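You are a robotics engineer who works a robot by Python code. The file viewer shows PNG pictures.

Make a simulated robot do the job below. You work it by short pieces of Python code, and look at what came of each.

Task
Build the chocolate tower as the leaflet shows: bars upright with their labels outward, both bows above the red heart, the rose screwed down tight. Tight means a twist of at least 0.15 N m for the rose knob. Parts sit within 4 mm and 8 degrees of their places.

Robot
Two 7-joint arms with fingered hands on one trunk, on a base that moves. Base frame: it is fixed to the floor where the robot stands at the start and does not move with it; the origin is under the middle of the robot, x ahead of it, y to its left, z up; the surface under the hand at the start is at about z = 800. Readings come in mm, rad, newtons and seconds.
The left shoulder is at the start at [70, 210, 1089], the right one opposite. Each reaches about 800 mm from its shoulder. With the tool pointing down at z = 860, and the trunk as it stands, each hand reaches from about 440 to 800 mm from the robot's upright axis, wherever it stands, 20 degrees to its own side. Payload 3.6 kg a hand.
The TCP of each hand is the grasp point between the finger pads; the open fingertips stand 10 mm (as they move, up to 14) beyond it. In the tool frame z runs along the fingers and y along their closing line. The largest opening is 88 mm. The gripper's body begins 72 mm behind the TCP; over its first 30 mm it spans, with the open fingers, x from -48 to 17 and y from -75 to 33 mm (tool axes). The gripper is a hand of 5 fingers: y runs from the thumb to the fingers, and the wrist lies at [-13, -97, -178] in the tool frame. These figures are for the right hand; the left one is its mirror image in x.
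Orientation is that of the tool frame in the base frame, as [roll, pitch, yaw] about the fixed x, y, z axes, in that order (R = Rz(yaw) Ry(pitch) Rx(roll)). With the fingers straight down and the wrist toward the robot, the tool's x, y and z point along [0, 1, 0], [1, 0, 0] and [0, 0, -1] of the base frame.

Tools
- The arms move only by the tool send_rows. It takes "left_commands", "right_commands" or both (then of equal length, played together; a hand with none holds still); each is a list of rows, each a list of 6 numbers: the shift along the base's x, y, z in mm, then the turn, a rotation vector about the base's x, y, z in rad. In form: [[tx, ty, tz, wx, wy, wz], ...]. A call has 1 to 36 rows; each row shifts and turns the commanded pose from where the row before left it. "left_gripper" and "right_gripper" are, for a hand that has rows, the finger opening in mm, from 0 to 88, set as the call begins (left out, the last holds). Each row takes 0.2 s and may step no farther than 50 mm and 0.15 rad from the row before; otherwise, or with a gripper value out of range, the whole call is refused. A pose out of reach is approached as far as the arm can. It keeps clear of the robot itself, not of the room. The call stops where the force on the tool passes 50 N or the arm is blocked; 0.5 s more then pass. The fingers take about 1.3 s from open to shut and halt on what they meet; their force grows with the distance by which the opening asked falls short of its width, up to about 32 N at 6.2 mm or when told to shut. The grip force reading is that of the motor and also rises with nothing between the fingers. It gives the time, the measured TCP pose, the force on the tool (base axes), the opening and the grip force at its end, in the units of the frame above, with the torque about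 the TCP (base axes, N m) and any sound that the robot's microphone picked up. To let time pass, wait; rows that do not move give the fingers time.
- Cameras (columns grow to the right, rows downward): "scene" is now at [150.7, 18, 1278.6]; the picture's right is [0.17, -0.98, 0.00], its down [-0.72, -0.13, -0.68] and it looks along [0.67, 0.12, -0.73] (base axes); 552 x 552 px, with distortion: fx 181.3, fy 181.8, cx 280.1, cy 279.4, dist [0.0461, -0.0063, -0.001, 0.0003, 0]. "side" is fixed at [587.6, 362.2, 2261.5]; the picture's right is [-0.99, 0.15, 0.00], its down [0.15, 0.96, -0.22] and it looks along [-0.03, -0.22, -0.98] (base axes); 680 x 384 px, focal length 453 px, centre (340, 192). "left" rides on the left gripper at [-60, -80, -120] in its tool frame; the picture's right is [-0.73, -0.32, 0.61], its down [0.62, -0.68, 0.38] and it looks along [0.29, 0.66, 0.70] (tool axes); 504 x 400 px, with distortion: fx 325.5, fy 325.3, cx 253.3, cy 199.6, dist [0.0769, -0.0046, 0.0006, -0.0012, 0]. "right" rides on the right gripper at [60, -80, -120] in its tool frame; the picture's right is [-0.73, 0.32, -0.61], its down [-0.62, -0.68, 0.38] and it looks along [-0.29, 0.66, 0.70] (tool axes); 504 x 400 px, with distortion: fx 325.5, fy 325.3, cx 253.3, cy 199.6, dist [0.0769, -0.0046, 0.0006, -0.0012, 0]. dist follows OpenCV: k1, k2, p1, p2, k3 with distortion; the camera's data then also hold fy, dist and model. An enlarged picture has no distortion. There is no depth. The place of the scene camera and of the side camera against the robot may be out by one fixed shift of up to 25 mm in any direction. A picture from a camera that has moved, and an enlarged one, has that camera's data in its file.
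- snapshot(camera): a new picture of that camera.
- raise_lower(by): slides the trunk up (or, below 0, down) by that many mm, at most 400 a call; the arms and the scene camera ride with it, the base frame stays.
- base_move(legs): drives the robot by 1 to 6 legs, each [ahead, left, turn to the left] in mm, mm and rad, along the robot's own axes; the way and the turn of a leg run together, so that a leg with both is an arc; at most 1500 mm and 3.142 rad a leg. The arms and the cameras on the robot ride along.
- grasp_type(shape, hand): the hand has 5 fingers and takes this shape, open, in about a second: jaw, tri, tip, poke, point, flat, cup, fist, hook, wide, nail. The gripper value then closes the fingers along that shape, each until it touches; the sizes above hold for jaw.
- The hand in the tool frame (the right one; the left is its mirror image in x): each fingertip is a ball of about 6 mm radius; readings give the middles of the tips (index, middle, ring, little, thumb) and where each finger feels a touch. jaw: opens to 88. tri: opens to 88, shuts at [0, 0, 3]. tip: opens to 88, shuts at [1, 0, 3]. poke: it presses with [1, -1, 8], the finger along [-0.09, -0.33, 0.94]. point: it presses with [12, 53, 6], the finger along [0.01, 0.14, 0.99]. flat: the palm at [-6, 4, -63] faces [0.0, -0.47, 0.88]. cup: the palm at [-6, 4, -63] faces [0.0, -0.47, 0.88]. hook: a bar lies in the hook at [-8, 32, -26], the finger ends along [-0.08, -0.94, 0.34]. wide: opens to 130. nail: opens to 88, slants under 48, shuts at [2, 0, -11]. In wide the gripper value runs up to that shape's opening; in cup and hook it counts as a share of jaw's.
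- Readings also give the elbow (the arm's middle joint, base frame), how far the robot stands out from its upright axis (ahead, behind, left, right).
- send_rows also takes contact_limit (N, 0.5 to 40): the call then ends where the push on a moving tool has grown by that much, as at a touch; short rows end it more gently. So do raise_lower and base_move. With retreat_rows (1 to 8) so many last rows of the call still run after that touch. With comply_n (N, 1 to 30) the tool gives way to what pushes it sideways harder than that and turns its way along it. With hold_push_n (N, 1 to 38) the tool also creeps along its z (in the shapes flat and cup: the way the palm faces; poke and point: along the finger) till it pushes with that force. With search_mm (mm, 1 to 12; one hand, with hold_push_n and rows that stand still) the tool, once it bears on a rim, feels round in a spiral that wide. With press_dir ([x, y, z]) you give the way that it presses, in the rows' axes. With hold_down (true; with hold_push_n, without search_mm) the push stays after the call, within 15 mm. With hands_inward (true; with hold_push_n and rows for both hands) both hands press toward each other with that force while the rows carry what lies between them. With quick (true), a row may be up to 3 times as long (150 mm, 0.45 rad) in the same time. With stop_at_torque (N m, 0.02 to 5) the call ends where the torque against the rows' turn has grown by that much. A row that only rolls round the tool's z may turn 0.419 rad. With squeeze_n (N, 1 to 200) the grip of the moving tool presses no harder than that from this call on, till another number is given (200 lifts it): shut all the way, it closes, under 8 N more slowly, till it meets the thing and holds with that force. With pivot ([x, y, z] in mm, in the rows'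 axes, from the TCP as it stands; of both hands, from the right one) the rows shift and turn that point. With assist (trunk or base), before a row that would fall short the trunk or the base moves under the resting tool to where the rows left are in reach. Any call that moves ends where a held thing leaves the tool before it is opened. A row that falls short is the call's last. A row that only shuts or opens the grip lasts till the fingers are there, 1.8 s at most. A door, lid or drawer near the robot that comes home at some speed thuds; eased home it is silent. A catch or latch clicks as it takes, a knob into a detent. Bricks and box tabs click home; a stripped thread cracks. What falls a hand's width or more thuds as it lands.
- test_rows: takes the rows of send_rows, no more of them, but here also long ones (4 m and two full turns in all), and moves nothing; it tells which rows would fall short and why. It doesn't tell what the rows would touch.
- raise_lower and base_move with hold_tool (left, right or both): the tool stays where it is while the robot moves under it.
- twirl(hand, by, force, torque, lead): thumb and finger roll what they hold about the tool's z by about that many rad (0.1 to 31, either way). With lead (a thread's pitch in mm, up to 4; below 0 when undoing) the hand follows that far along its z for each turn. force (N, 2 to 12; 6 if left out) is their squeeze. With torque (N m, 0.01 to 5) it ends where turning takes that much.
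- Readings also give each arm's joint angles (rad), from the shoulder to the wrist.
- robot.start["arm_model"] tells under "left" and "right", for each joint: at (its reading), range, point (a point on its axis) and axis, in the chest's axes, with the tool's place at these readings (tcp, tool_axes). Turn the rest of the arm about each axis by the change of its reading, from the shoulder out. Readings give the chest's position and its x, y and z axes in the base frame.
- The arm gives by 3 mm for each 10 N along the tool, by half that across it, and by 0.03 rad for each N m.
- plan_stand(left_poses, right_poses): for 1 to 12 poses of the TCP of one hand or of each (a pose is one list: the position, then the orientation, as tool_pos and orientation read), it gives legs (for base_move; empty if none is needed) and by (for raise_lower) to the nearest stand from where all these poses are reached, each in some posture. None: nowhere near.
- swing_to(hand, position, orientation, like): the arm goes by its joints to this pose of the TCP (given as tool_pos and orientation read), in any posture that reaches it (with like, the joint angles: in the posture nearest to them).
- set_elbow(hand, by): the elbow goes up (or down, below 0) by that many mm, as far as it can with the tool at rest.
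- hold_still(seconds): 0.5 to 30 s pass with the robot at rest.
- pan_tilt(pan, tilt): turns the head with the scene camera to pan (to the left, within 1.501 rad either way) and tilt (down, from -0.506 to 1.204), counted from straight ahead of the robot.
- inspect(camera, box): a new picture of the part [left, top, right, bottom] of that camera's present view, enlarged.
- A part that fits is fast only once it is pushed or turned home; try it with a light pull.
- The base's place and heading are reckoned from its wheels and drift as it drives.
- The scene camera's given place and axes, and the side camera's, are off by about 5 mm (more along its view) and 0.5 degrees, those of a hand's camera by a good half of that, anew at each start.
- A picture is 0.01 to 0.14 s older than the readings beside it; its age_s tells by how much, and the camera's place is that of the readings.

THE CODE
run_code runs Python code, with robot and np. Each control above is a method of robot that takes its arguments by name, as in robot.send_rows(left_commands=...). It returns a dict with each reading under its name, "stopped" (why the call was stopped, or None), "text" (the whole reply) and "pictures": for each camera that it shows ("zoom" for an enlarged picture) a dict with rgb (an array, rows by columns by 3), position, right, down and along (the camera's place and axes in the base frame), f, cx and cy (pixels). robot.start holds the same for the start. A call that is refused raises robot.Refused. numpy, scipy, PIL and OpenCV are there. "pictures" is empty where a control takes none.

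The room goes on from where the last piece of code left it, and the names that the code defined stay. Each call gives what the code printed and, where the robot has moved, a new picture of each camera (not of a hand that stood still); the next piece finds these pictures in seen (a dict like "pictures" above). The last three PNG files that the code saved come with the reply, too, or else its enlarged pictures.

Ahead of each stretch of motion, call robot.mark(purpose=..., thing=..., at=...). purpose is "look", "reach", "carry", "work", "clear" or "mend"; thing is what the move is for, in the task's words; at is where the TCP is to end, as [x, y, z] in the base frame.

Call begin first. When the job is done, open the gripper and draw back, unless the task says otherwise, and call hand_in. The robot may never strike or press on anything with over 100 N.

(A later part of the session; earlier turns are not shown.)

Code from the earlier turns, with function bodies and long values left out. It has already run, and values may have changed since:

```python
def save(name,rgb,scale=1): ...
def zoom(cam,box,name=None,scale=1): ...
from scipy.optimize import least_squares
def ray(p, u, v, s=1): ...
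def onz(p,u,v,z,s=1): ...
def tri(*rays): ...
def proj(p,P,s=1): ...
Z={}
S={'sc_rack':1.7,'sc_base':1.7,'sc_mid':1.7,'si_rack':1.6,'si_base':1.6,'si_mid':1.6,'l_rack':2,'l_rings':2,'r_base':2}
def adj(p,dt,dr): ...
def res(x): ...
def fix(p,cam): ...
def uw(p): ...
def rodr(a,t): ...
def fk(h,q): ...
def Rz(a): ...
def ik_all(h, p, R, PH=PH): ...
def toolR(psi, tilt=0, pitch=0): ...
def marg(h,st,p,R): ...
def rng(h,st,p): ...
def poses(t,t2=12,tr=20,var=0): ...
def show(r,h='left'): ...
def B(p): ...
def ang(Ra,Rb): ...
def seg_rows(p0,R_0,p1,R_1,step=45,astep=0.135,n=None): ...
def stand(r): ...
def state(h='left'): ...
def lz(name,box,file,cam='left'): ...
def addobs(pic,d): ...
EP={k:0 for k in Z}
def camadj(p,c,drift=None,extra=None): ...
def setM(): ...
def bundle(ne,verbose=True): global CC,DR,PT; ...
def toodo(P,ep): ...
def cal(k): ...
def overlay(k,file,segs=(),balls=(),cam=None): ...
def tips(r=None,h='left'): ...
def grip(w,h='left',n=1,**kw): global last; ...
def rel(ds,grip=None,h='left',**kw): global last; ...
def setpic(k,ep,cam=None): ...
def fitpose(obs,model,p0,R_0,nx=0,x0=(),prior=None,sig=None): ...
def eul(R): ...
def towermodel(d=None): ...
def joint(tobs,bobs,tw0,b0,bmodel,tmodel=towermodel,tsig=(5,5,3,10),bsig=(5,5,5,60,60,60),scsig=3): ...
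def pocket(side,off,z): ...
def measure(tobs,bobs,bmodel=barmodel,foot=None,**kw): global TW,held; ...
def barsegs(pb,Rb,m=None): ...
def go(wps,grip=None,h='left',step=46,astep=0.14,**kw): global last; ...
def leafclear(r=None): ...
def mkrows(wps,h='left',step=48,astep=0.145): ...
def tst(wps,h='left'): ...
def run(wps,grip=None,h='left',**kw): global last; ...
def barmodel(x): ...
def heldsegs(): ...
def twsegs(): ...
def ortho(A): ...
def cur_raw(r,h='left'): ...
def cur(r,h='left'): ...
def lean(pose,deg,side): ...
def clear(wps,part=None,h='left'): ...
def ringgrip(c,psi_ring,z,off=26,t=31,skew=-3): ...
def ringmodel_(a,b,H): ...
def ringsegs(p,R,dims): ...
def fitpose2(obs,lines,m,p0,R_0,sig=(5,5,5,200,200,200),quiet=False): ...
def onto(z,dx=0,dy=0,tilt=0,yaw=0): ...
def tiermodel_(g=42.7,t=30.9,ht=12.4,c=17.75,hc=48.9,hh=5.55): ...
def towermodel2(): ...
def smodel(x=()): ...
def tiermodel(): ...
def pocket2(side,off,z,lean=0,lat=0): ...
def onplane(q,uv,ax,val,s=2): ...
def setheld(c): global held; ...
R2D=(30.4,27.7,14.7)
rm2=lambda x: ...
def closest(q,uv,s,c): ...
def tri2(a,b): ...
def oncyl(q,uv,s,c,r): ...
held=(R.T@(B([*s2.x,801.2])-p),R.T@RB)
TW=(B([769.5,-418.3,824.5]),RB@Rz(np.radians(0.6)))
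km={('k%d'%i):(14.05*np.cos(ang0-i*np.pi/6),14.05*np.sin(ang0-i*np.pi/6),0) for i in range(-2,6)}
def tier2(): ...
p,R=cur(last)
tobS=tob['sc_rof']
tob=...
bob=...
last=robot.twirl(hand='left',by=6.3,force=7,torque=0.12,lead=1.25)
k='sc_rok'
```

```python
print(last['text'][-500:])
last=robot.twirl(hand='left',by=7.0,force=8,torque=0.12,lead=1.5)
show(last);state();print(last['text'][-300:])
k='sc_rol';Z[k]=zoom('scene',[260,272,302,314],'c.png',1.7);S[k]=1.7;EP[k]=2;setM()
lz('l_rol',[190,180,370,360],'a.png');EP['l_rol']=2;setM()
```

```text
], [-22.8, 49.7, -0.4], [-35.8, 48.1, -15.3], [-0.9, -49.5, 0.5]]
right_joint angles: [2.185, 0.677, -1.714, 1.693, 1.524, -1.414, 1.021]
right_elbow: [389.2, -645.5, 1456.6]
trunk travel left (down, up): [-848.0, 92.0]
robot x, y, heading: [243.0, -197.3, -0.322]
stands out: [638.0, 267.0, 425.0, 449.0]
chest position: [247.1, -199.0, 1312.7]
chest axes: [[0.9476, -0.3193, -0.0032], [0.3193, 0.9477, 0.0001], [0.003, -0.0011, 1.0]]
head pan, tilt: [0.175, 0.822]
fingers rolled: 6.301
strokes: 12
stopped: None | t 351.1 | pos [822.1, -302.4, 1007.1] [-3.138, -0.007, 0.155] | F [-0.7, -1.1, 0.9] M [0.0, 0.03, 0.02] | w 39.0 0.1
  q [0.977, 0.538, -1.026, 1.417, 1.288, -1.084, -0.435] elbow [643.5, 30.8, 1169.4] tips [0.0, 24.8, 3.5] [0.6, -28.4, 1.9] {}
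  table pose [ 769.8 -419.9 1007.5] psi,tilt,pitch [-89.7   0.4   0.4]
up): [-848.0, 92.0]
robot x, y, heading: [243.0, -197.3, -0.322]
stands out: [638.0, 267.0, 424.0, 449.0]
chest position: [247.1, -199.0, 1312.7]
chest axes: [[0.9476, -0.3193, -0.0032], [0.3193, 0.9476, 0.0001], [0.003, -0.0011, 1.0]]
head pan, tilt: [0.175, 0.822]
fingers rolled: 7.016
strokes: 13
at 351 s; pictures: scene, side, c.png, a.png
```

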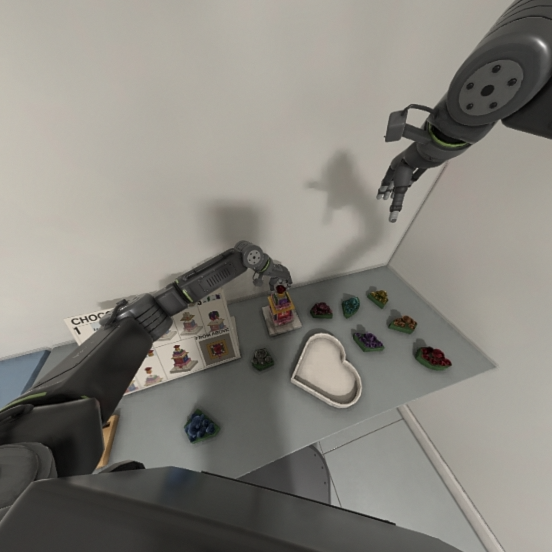

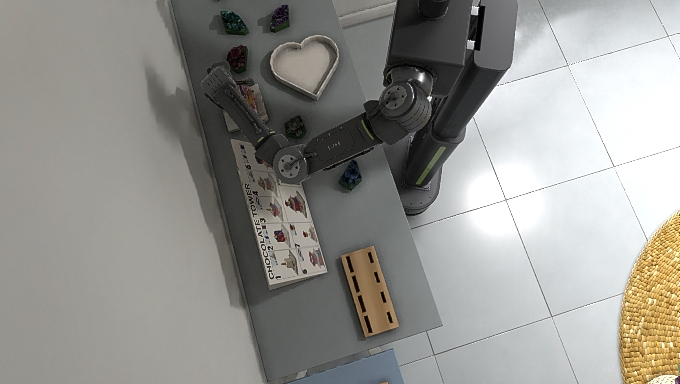

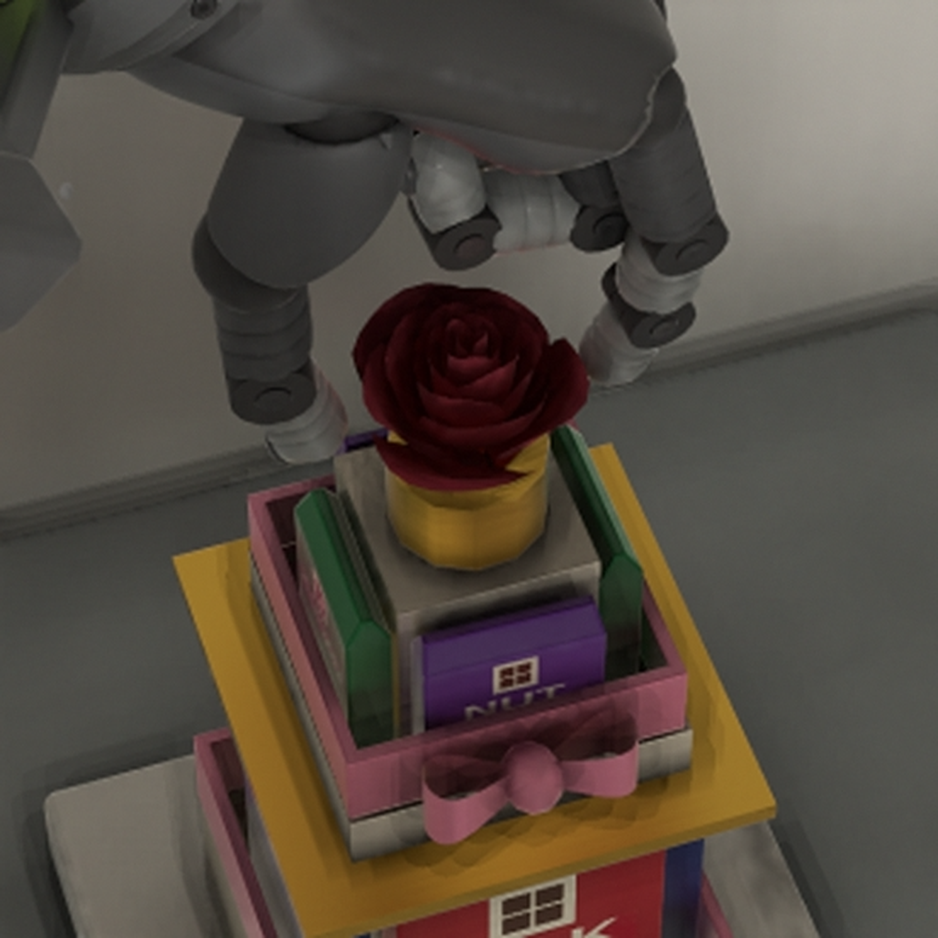

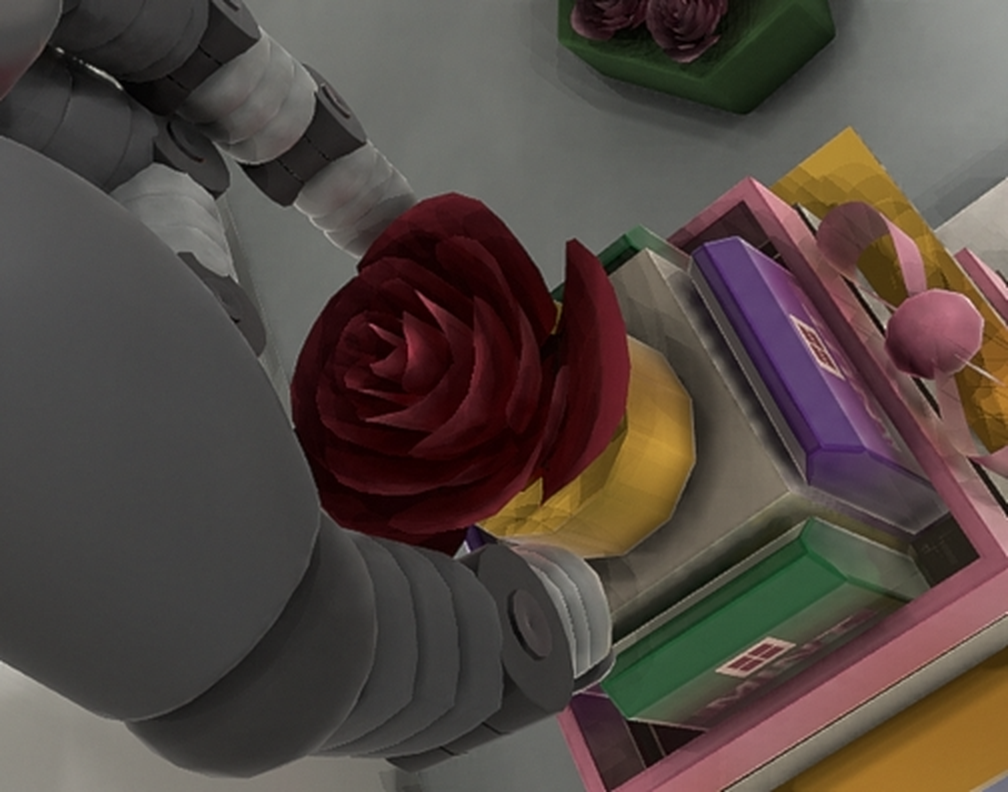

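```python
q=cal('sc_rol')
def gap(k,pts):
    q=cal(k)
    # scene-only: tier pose from its corners, then the knob's height on the rod's axis
    m=tier2();o={n:v for n,v in tobS.items() if n[0]!='h'}
    def res(v):
        R=Rz(v[3]/1000)@TW[1];P=np.array([TW[0]+v[:3]+R@np.array(m[n],float) for n in o])
        return np.r_[(proj(q,P,1.7)-np.array(list(o.values()))).ravel()/1.7,v[2]/1.]
    s=least_squares(res,np.zeros(4),loss='soft_l1');R=Rz(s.x[3]/1000)@TW[1];c=TW[0]+s.x[:3]
    def res2(v):
        return [np.linalg.norm((R.T@(onz(q,*uv,c[2]+v[0],1.7)-c))[:2]-[0.7,v[1]])-14.05 for uv in pts]
    s2=least_squares(res2,[150,-1]);return s2.x,s2.fun
print(gap('sc_roh',[(467,557),(424,549),(396,524),(508,548),(538,523)]))
print(gap('sc_rol',[(477,571),(436,565),(403,544),(516,559),(541,532)]))
zoom('scene',[270,288,292,304],'c.png',1.7);zoom('left',[280,235,340,315],'a.png',2);
```

```text
(array([152.1,  -0.6]), array([ 0. ,  0.2, -0.3, -0. , -0.1]))
(array([148.3,  -0.9]), array([ 0.2, -0.1, -0.2,  0.1, -0.3]))
at 351 s; pictures: c.png, a.png
```

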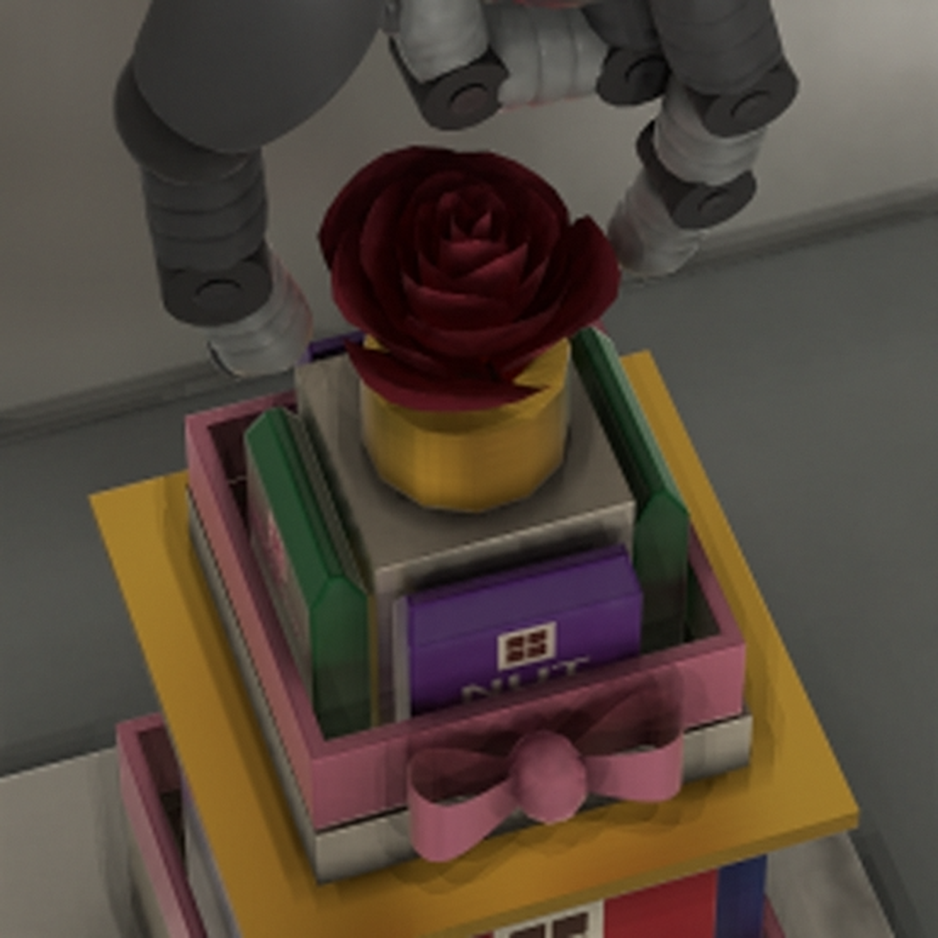

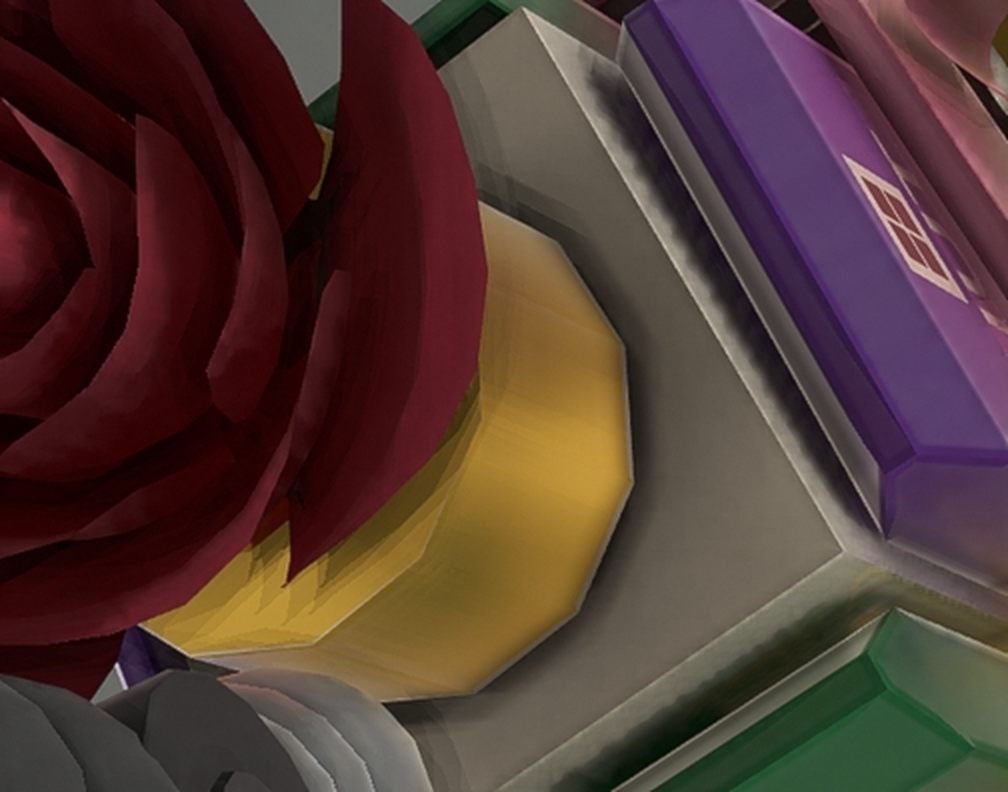

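```python
Z['ref']=zoom('scene',[255,275,315,335],'b.png',1.5)
last=robot.twirl(hand='left',by=0.55,force=12,torque=0.22,lead=1.5)
show(last);state();print({k:v for k,v in last.items() if k not in('text','pictures','_cam') and not k.startswith(('right','left','chest'))})
zoom('scene',[255,275,315,335],'c.png',1.5);
```

```text
stopped: None | t 360.3 | pos [822.1, -302.4, 1007.0] [-3.135, -0.006, 0.153] | F [-0.3, 0.3, 0.8] M [0.04, -0.05, -0.01] | w 40.5 0.1
  q [0.977, 0.538, -1.026, 1.417, 1.288, -1.084, -0.435] elbow [643.5, 30.8, 1169.4] tips [0.2, 26.0, 2.9] [-0.3, -27.0, 2.8] {}
  table pose [ 769.8 -419.9 1007.4] psi,tilt,pitch [-89.7   0.4   0.4]
{'stopped': None, 'clock': 360.3, 'trunk travel left (down, up)': [-848.0, 92.0], 'robot x, y, heading': [242.9, -197.4, -0.322], 'stands out': [638.0, 267.0, 424.0, 449.0], 'head pan, tilt': [0.175, 0.822], 'fingers rolled': 0.506, 'strokes': 3}
at 360 s; pictures: scene, side, b.png, c.png
```

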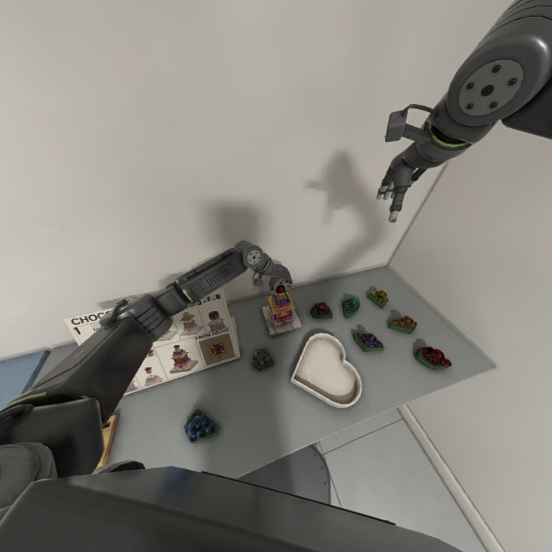

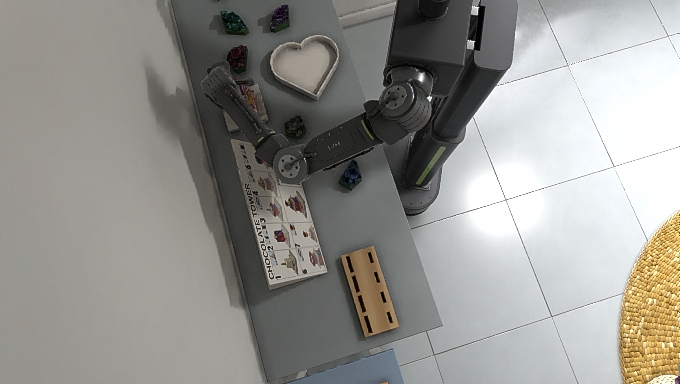

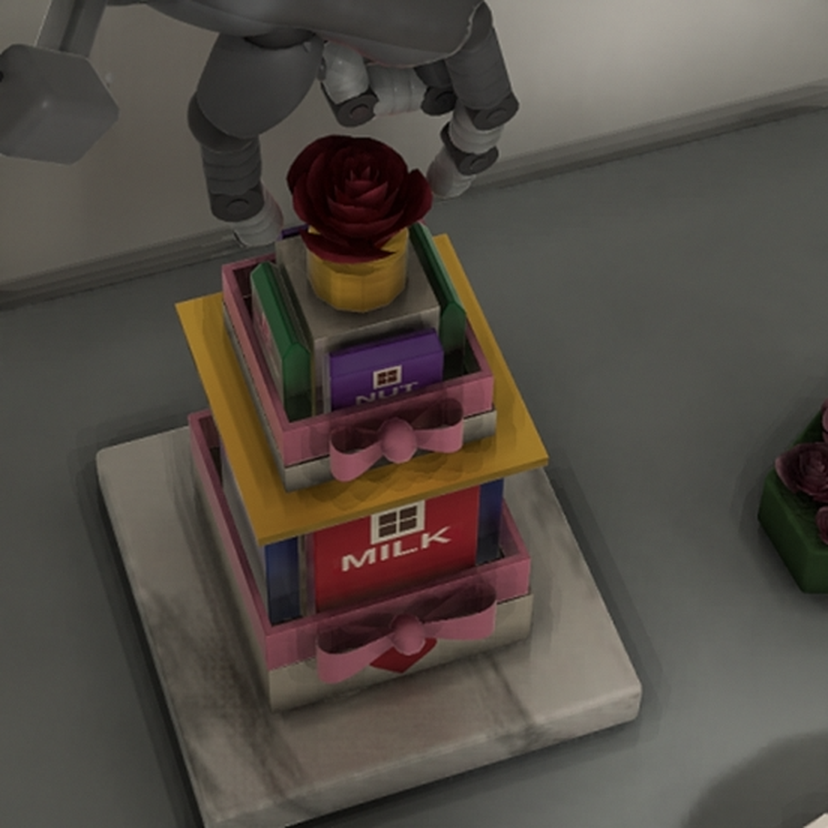

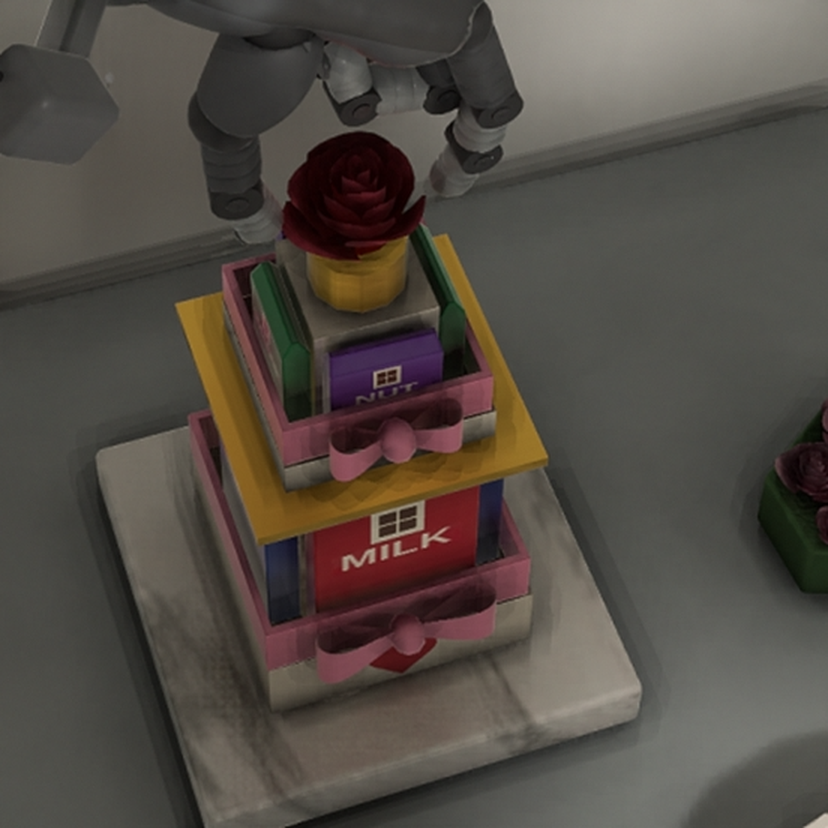

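```python
print([l for l in last['text'].split('\n') if not l.startswith(('left_','right_','chest','trunk','robot','stands','head'))])
grip(0,squeeze_n=16)
m0=last['left_moment']
piv=B([0,1.0,0]).tolist()
rows=[[0,0,0,0,0,-0.025]]*18
last=robot.send_rows(left_commands=rows,stop_at_torque=0.2,pivot=piv);show(last);state()
zoom('scene',[255,275,315,335],'c.png',1.5);
```

```text
['clock: 360.3', 'fingers rolled: 0.506', 'strokes: 3']
stopped: None | t 361.8 | pos [822.0, -302.5, 1007.0] [-3.134, -0.007, 0.156] | F [-0.4, 0.2, 0.4] M [-0.01, -0.02, -0.04] | w 29.7 15.7
  q [0.977, 0.538, -1.026, 1.417, 1.286, -1.084, -0.433] elbow [643.5, 30.8, 1169.4] tips [0.3, 21.4, 2.4] [0.2, -21.6, 2.0] {'left_touch': [[0.1, 18.5, 1.7], None, None, None, [0.1, -17.3, 2.1]]}
  table pose [ 769.7 -420.  1007.3] psi,tilt,pitch [-89.7   0.4   0.4]
stopped: stopped in row 13 (left hand): the torque grew by the amount asked; the commanded pose is now the measured one | t 367.3 | pos [821.6, -303.1, 1006.3] [-3.138, -0.003, -0.13] | F [-2.0, -0.8, -0.1] M [-0.05, 0.03, 0.09] | w 29.3 16.4
  q [1.012, 0.478, -1.004, 1.26, 1.471, -1.203, -0.831] elbow [653.3, 13.7, 1173.8] tips [0.3, 21.4, 2.4] [3.5, -21.9, 2.4] {'left_touch': [[-0.1, 18.3, 2.4], None, None, None, [3.2, -18.3, 1.5]]}
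  table pose [ 768.7 -419.7 1009. ] psi,tilt,pitch [-105.9    0.2    0.2]
at 367 s; pictures: scene, left, side, c.png
```

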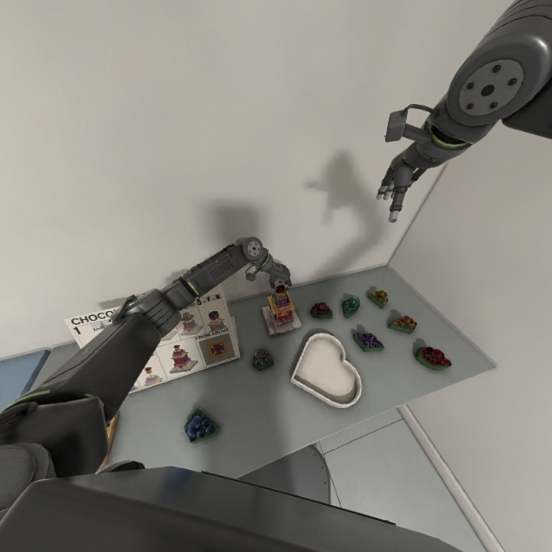

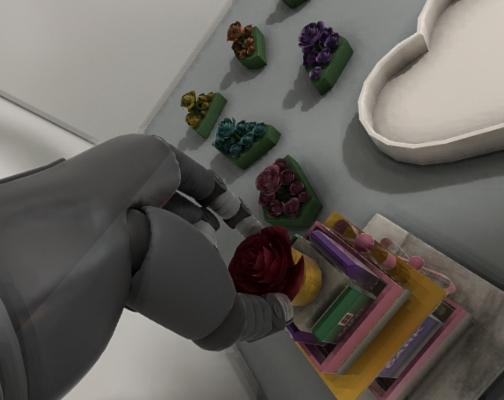

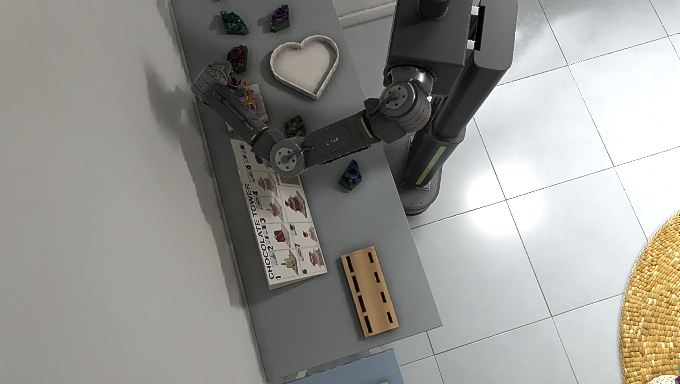

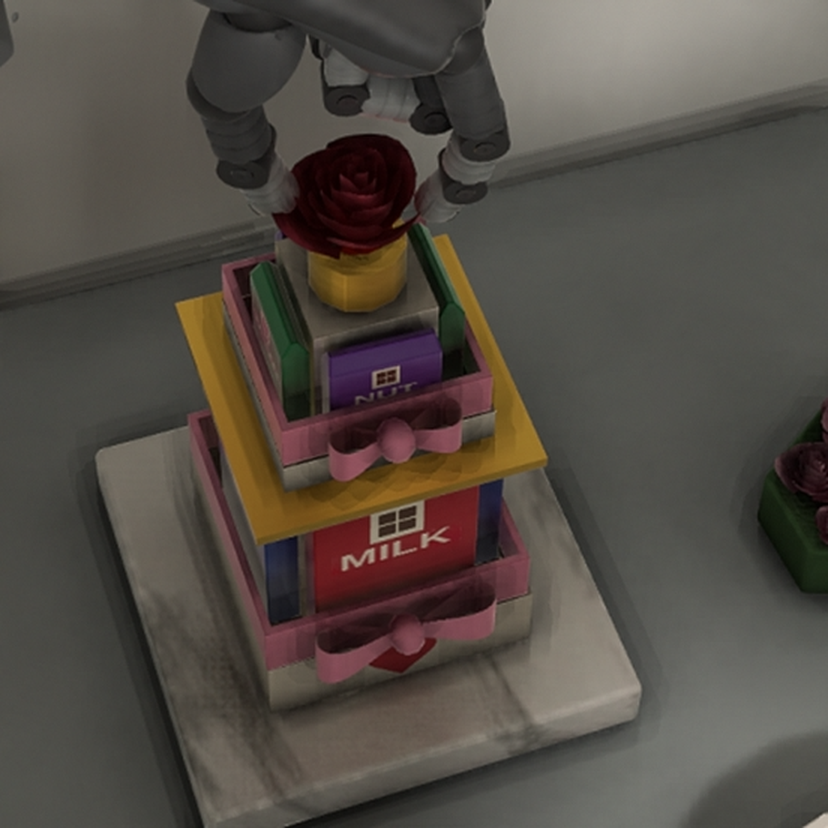

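```python
rows=[[0,0,0,0,0,-0.022]]*6+[[0,0,0,0,0,0]]*2
last=robot.send_rows(left_commands=rows,stop_at_torque=0.2,pivot=piv);show(last);state()
print([l for l in last['text'].split('\n') if l.startswith('left_m') or 'sound' in l or 'heard' in l])
zoom('scene',[255,275,315,335],'c.png',1.5);
```

```text
stopped: None | t 369.1 | pos [823.7, -301.9, 1007.0] [-3.14, 0.0, -0.256] | F [-1.3, -0.6, 0.3] M [0.02, 0.0, 0.17] | w 29.5 16.4
  q [1.072, 0.461, -1.073, 1.176, 1.587, -1.236, -0.991] elbow [653.9, 5.0, 1188.5] tips [0.3, 21.4, 2.4] [-0.6, -22.5, 2.7] {'left_touch': [[0.3, 19.1, 2.6], None, None, None, [0.2, -18.1, 1.5]]}
  table pose [ 770.  -418.8 1007.7] psi,tilt,pitch [-113.1    0.2    0.2]
['left_mean force: [-1.67, -1.73, -0.08]', 'left_moment: [0.02, 0.0, 0.17]']
at 369 s; pictures: scene, left, side, c.png
```

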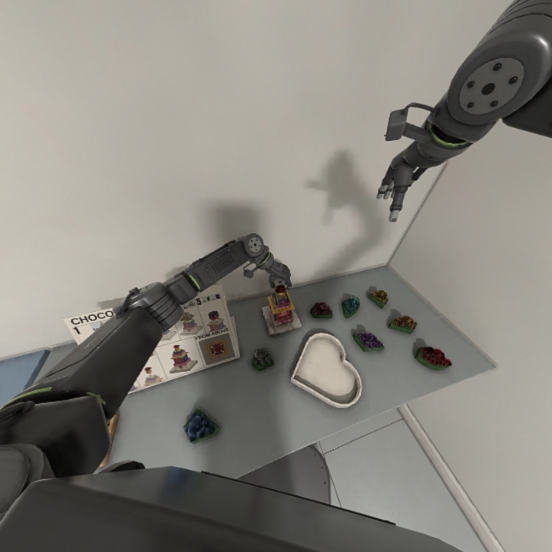

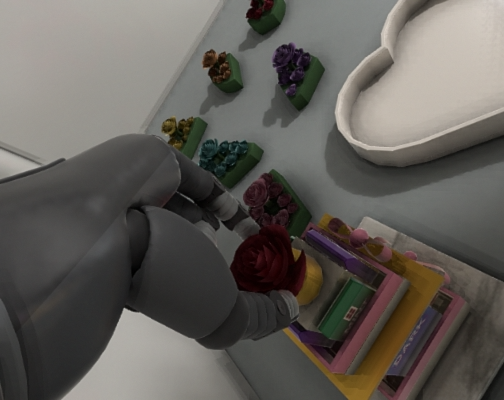

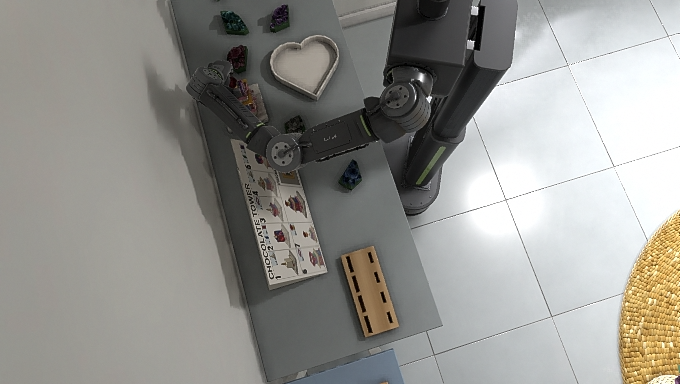

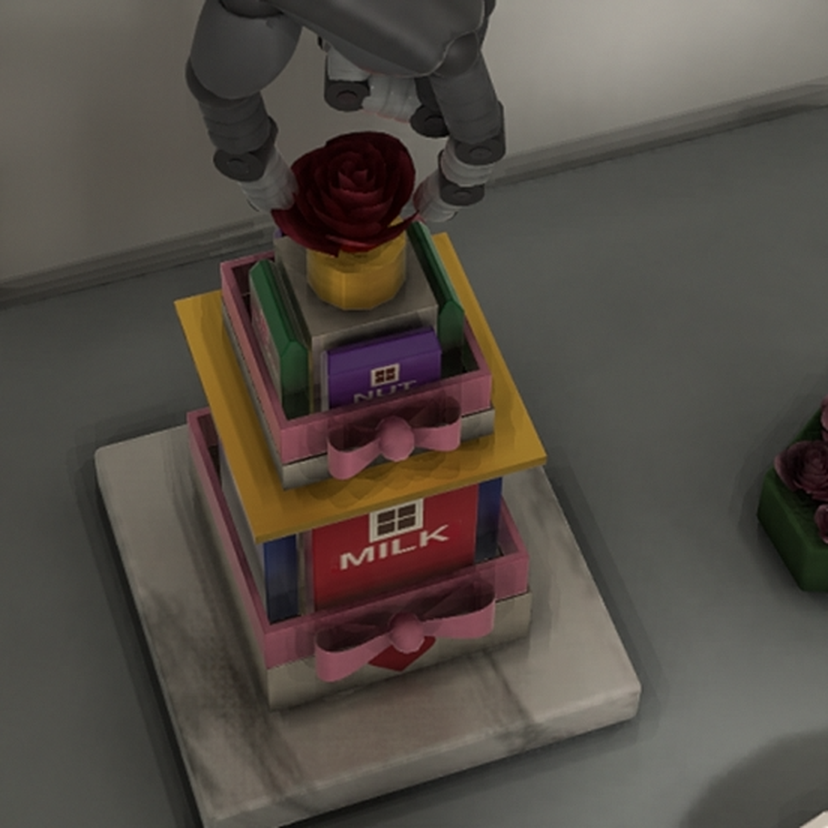

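```python
rows=[[0,0,0,0,0,-0.022]]*5+[[0,0,0,0,0,0]]*1
last=robot.send_rows(left_commands=rows,stop_at_torque=0.17,pivot=piv);show(last);state()
print([l for l in last['text'].split('\n') if l.startswith('left_m') or 'sound' in l or 'heard' in l])
zoom('scene',[255,275,315,335],'c.png',1.5);
s_=robot.snapshot(camera='left');print({k:v for k,v in s_.items() if 'moment' in k})
```

```text
stopped: None | t 370.7 | pos [824.2, -301.9, 1007.0] [-3.135, -0.005, -0.361] | F [-1.0, -0.9, -0.8] M [-0.01, 0.01, 0.29] | w 29.2 16.1
  q [1.148, 0.454, -1.196, 1.105, 1.721, -1.232, -1.127] elbow [663.0, 0.6, 1202.8] tips [0.6, 21.5, 2.8] [-2.2, -22.2, 2.5] {'left_touch': [[1.0, 19.1, 3.3], None, None, None, [-1.1, -18.5, 2.2]]}
  table pose [ 770.4 -420.7 1008. ] psi,tilt,pitch [-119.     0.4    0.2]
['left_moment: [-0.01, 0.01, 0.29]']
{}
at 371 s; pictures: scene, left, side, c.png
```

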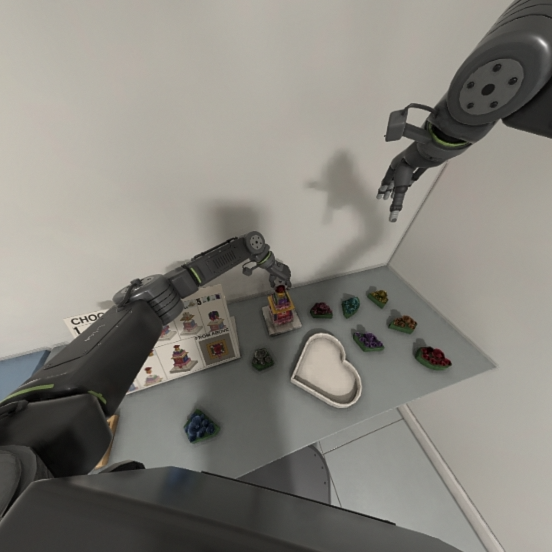

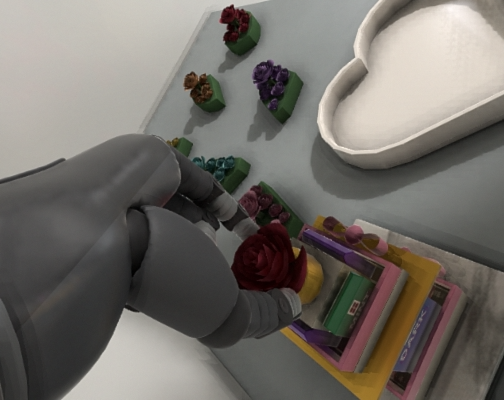

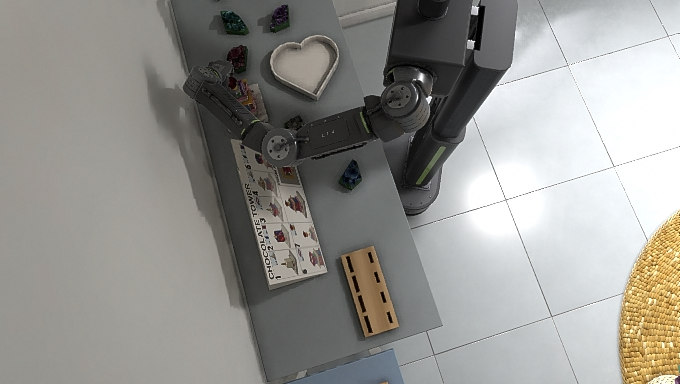

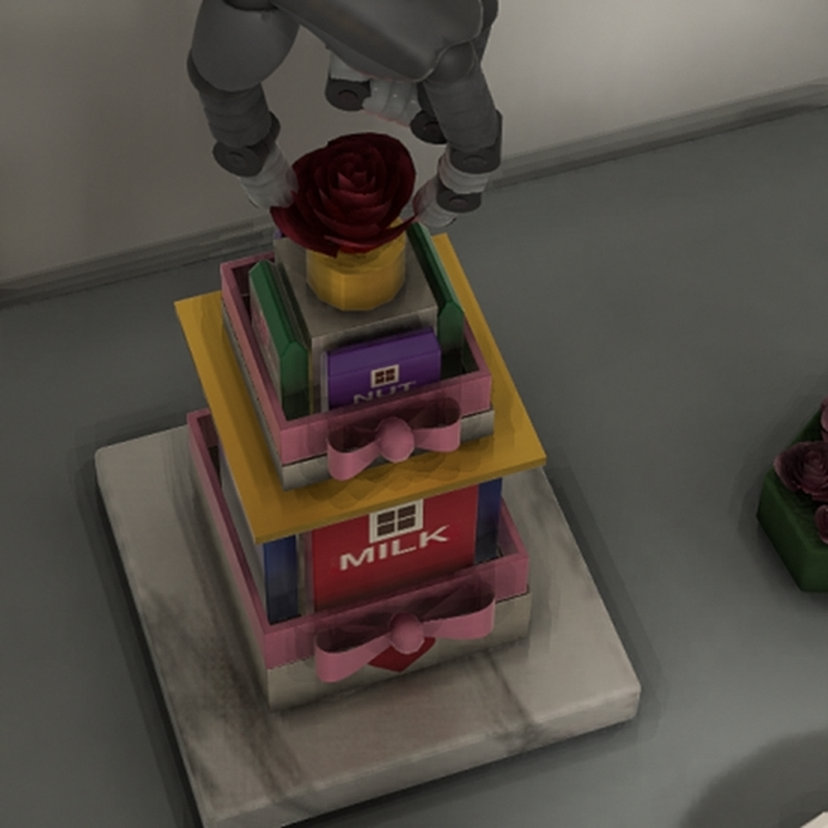

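```python
robot.mark(purpose='clear',thing='rose knob',at=B([620,-230,1090]).tolist())
grip(56)
p_now=uw(cur(last)[0])
wps=[(p_now+[0,0,22],None),(p_now+[-3,0,52],toolR(-114,0)),((700,-355,1085),toolR(-97,0)),((610,-215,1095),toolR(-80,0))]
if tst(wps) and clear(wps)>25:
    run(wps,grip=88)
    k='sc_fin';Z[k]=zoom('scene',[255,278,311,334],'c.png',1.8);S[k]=1.8;EP[k]=2;setM()
    zoom('side',[210,70,280,140],'b.png',1.5)
```

```text
stopped: None | t 372.6 | pos [824.4, -301.8, 1006.1] [-3.136, -0.005, -0.371] | F [-0.2, 0.1, -0.9] M [0.0, 0.0, -0.02] | w 58.0 0.1
  q [1.148, 0.45, -1.196, 1.1, 1.724, -1.239, -1.141] elbow [663.0, 0.6, 1202.8] tips [-0.3, 34.2, 3.8] [0.1, -34.2, 2.8] {}
  table pose [ 769.9 -419.7 1008.2] psi,tilt,pitch [-119.8    0.3    0.2]
9 every row is in reach
leaflet clearance (106.7, array([ 677., -320., 1088.]), 4)
stopped: None | t 375.1 | pos [636.0, -122.6, 1093.6] [3.139, 0.002, 0.324] | F [-0.4, 0.0, 1.0] M [-0.01, 0.02, 0.0] | w 76.9 0.0
  q [1.042, 1.485, -1.208, 2.515, 1.328, -0.866, 0.138] elbow [522.5, 250.3, 1297.9] tips [-0.6, 48.8, 2.2] [-0.5, -49.5, 0.8] {}
  table pose [ 611.1 -214.9 1096.4] psi,tilt,pitch [-79.9  -0.2  -0.1]
at 376 s; pictures: scene, left, side, c.png, b.png
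```

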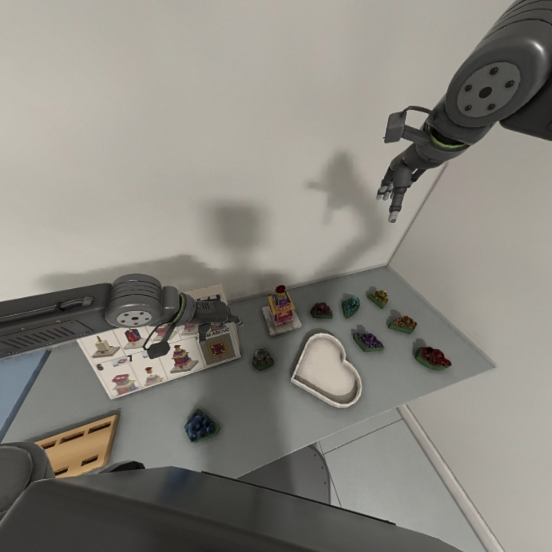

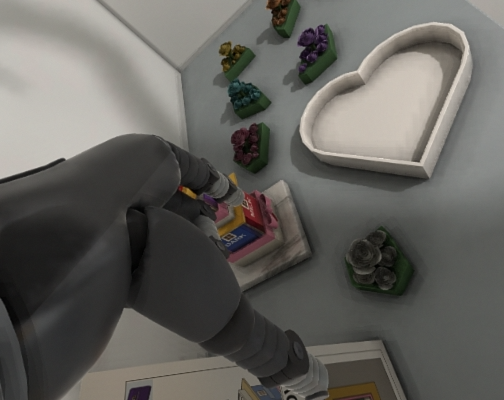

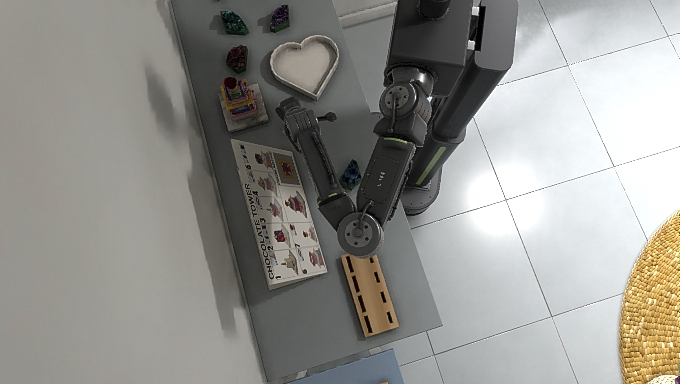

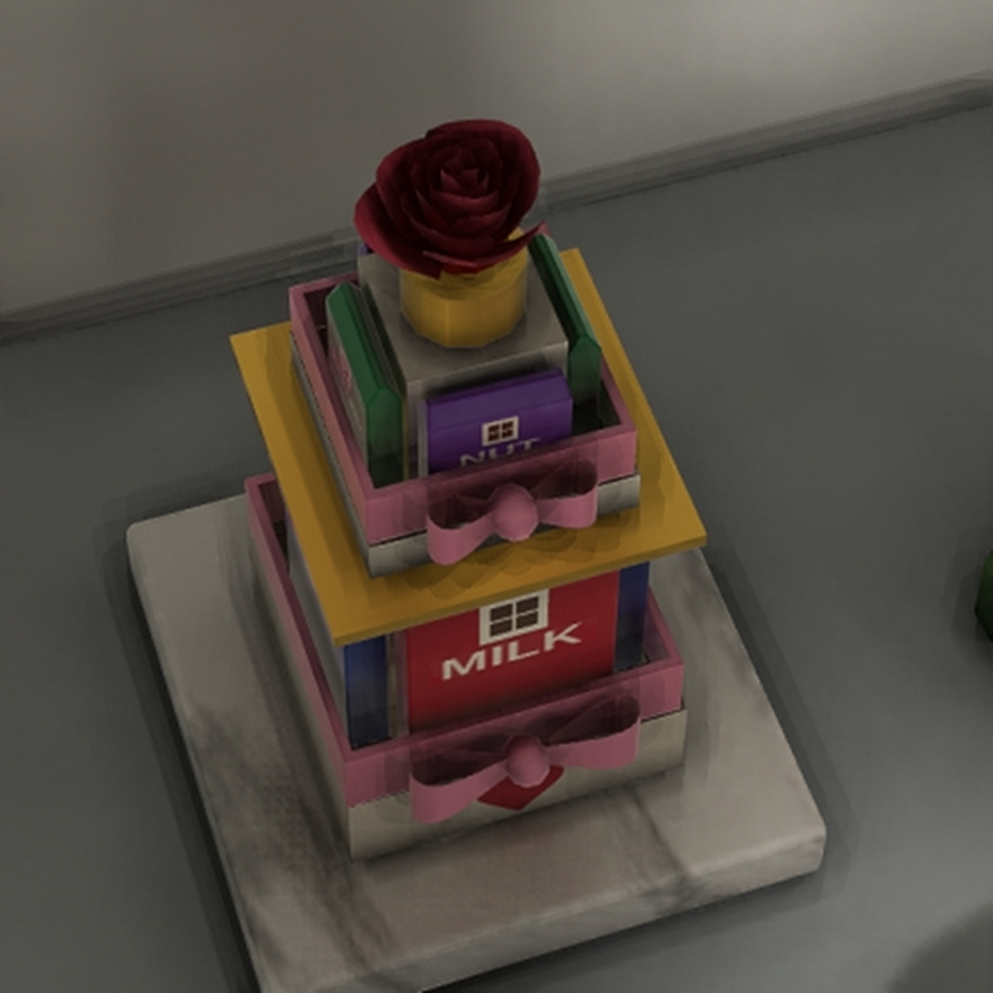

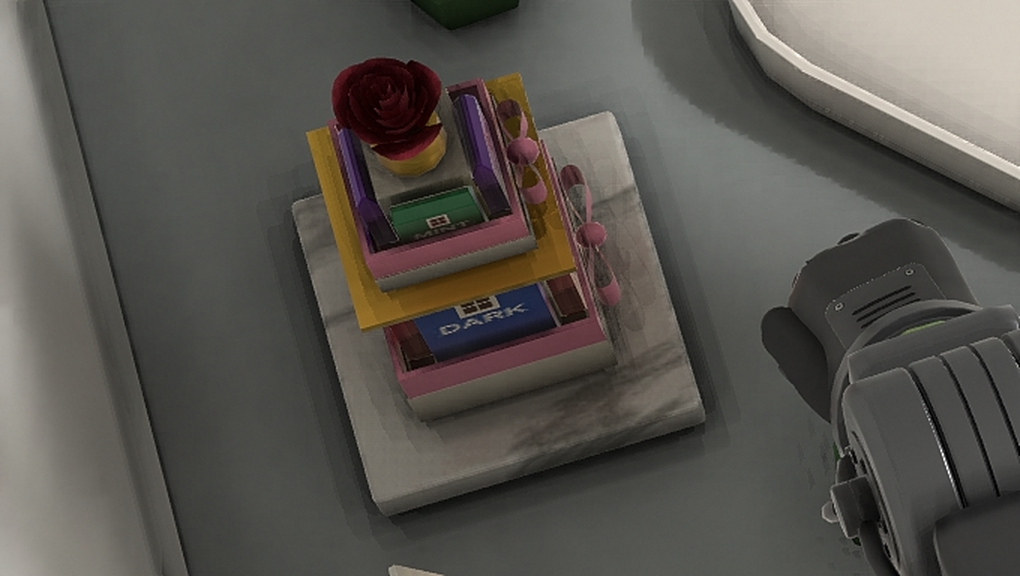

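```python
q=cal('sc_fin');m=tier2();rm=ringmodel_(*R2D)
ot=dict(gBL=(230,336),gFR=(706,540),gFL=(335,639),gBR=(577,248),cFL=(407,382),cFR=(567,341),tFL=(368,545),tFR=(639,475))
orr=dict(oFL=(365,491),oFR=(635,427),oBL=(289,287),obFL=(367,541),obFR=(634,473))
def res(v):
    R=Rz(v[3]/1000)@TW[1];c=TW[0]+v[:3];R2=R@Rz(v[6]/1000)
    P=[c+R@np.array(m[n],float) for n in ot]+[c+R@[v[4],v[5],112.07]+R2@np.array(rm[n],float) for n in orr]
    return np.r_[(proj(q,np.array(P),1.8)-np.array(list(ot.values())+list(orr.values()))).ravel()/1.8,v[2]]
s=least_squares(res,np.zeros(7));print('ring offset mm',s.x[4:6],'yaw deg',np.degrees(s.x[6]/1000),'rms px',np.sqrt(np.mean(s.fun**2)),'tier yaw',eul(Rz(s.x[3]/1000)@TW[1]))
a=robot.start['pictures']['side']['rgb'];b=robot.snapshot(camera='side')['pictures']['side']['rgb']
save('a.png',np.hstack([a[:,150:460],b[:,150:460]]),2)
```

```text
ring offset mm [1.6 0. ] yaw deg -0.45657950764970867 rms px 1.2173648570815845 tier yaw [0.14, 0.0, 0.0]
at 378 s; pictures: a.png
```

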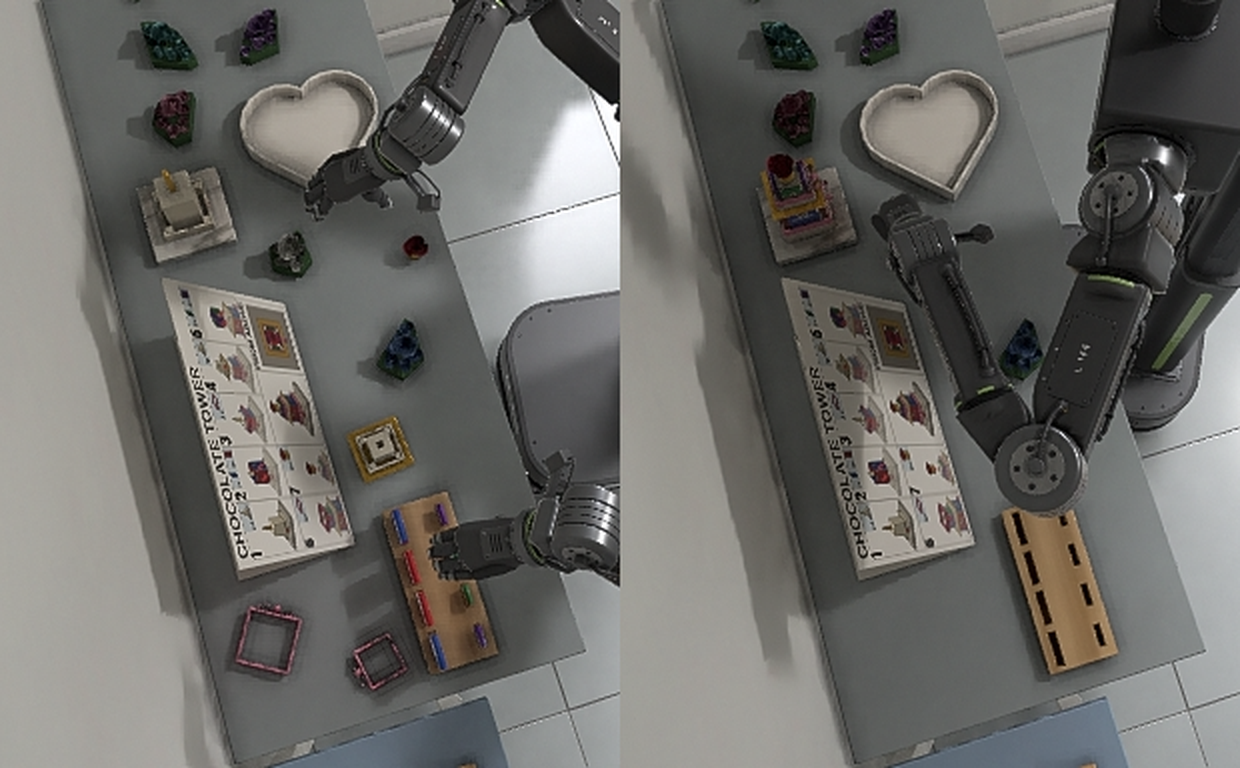

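Request:
hand_in()

```text
Handed in.
```

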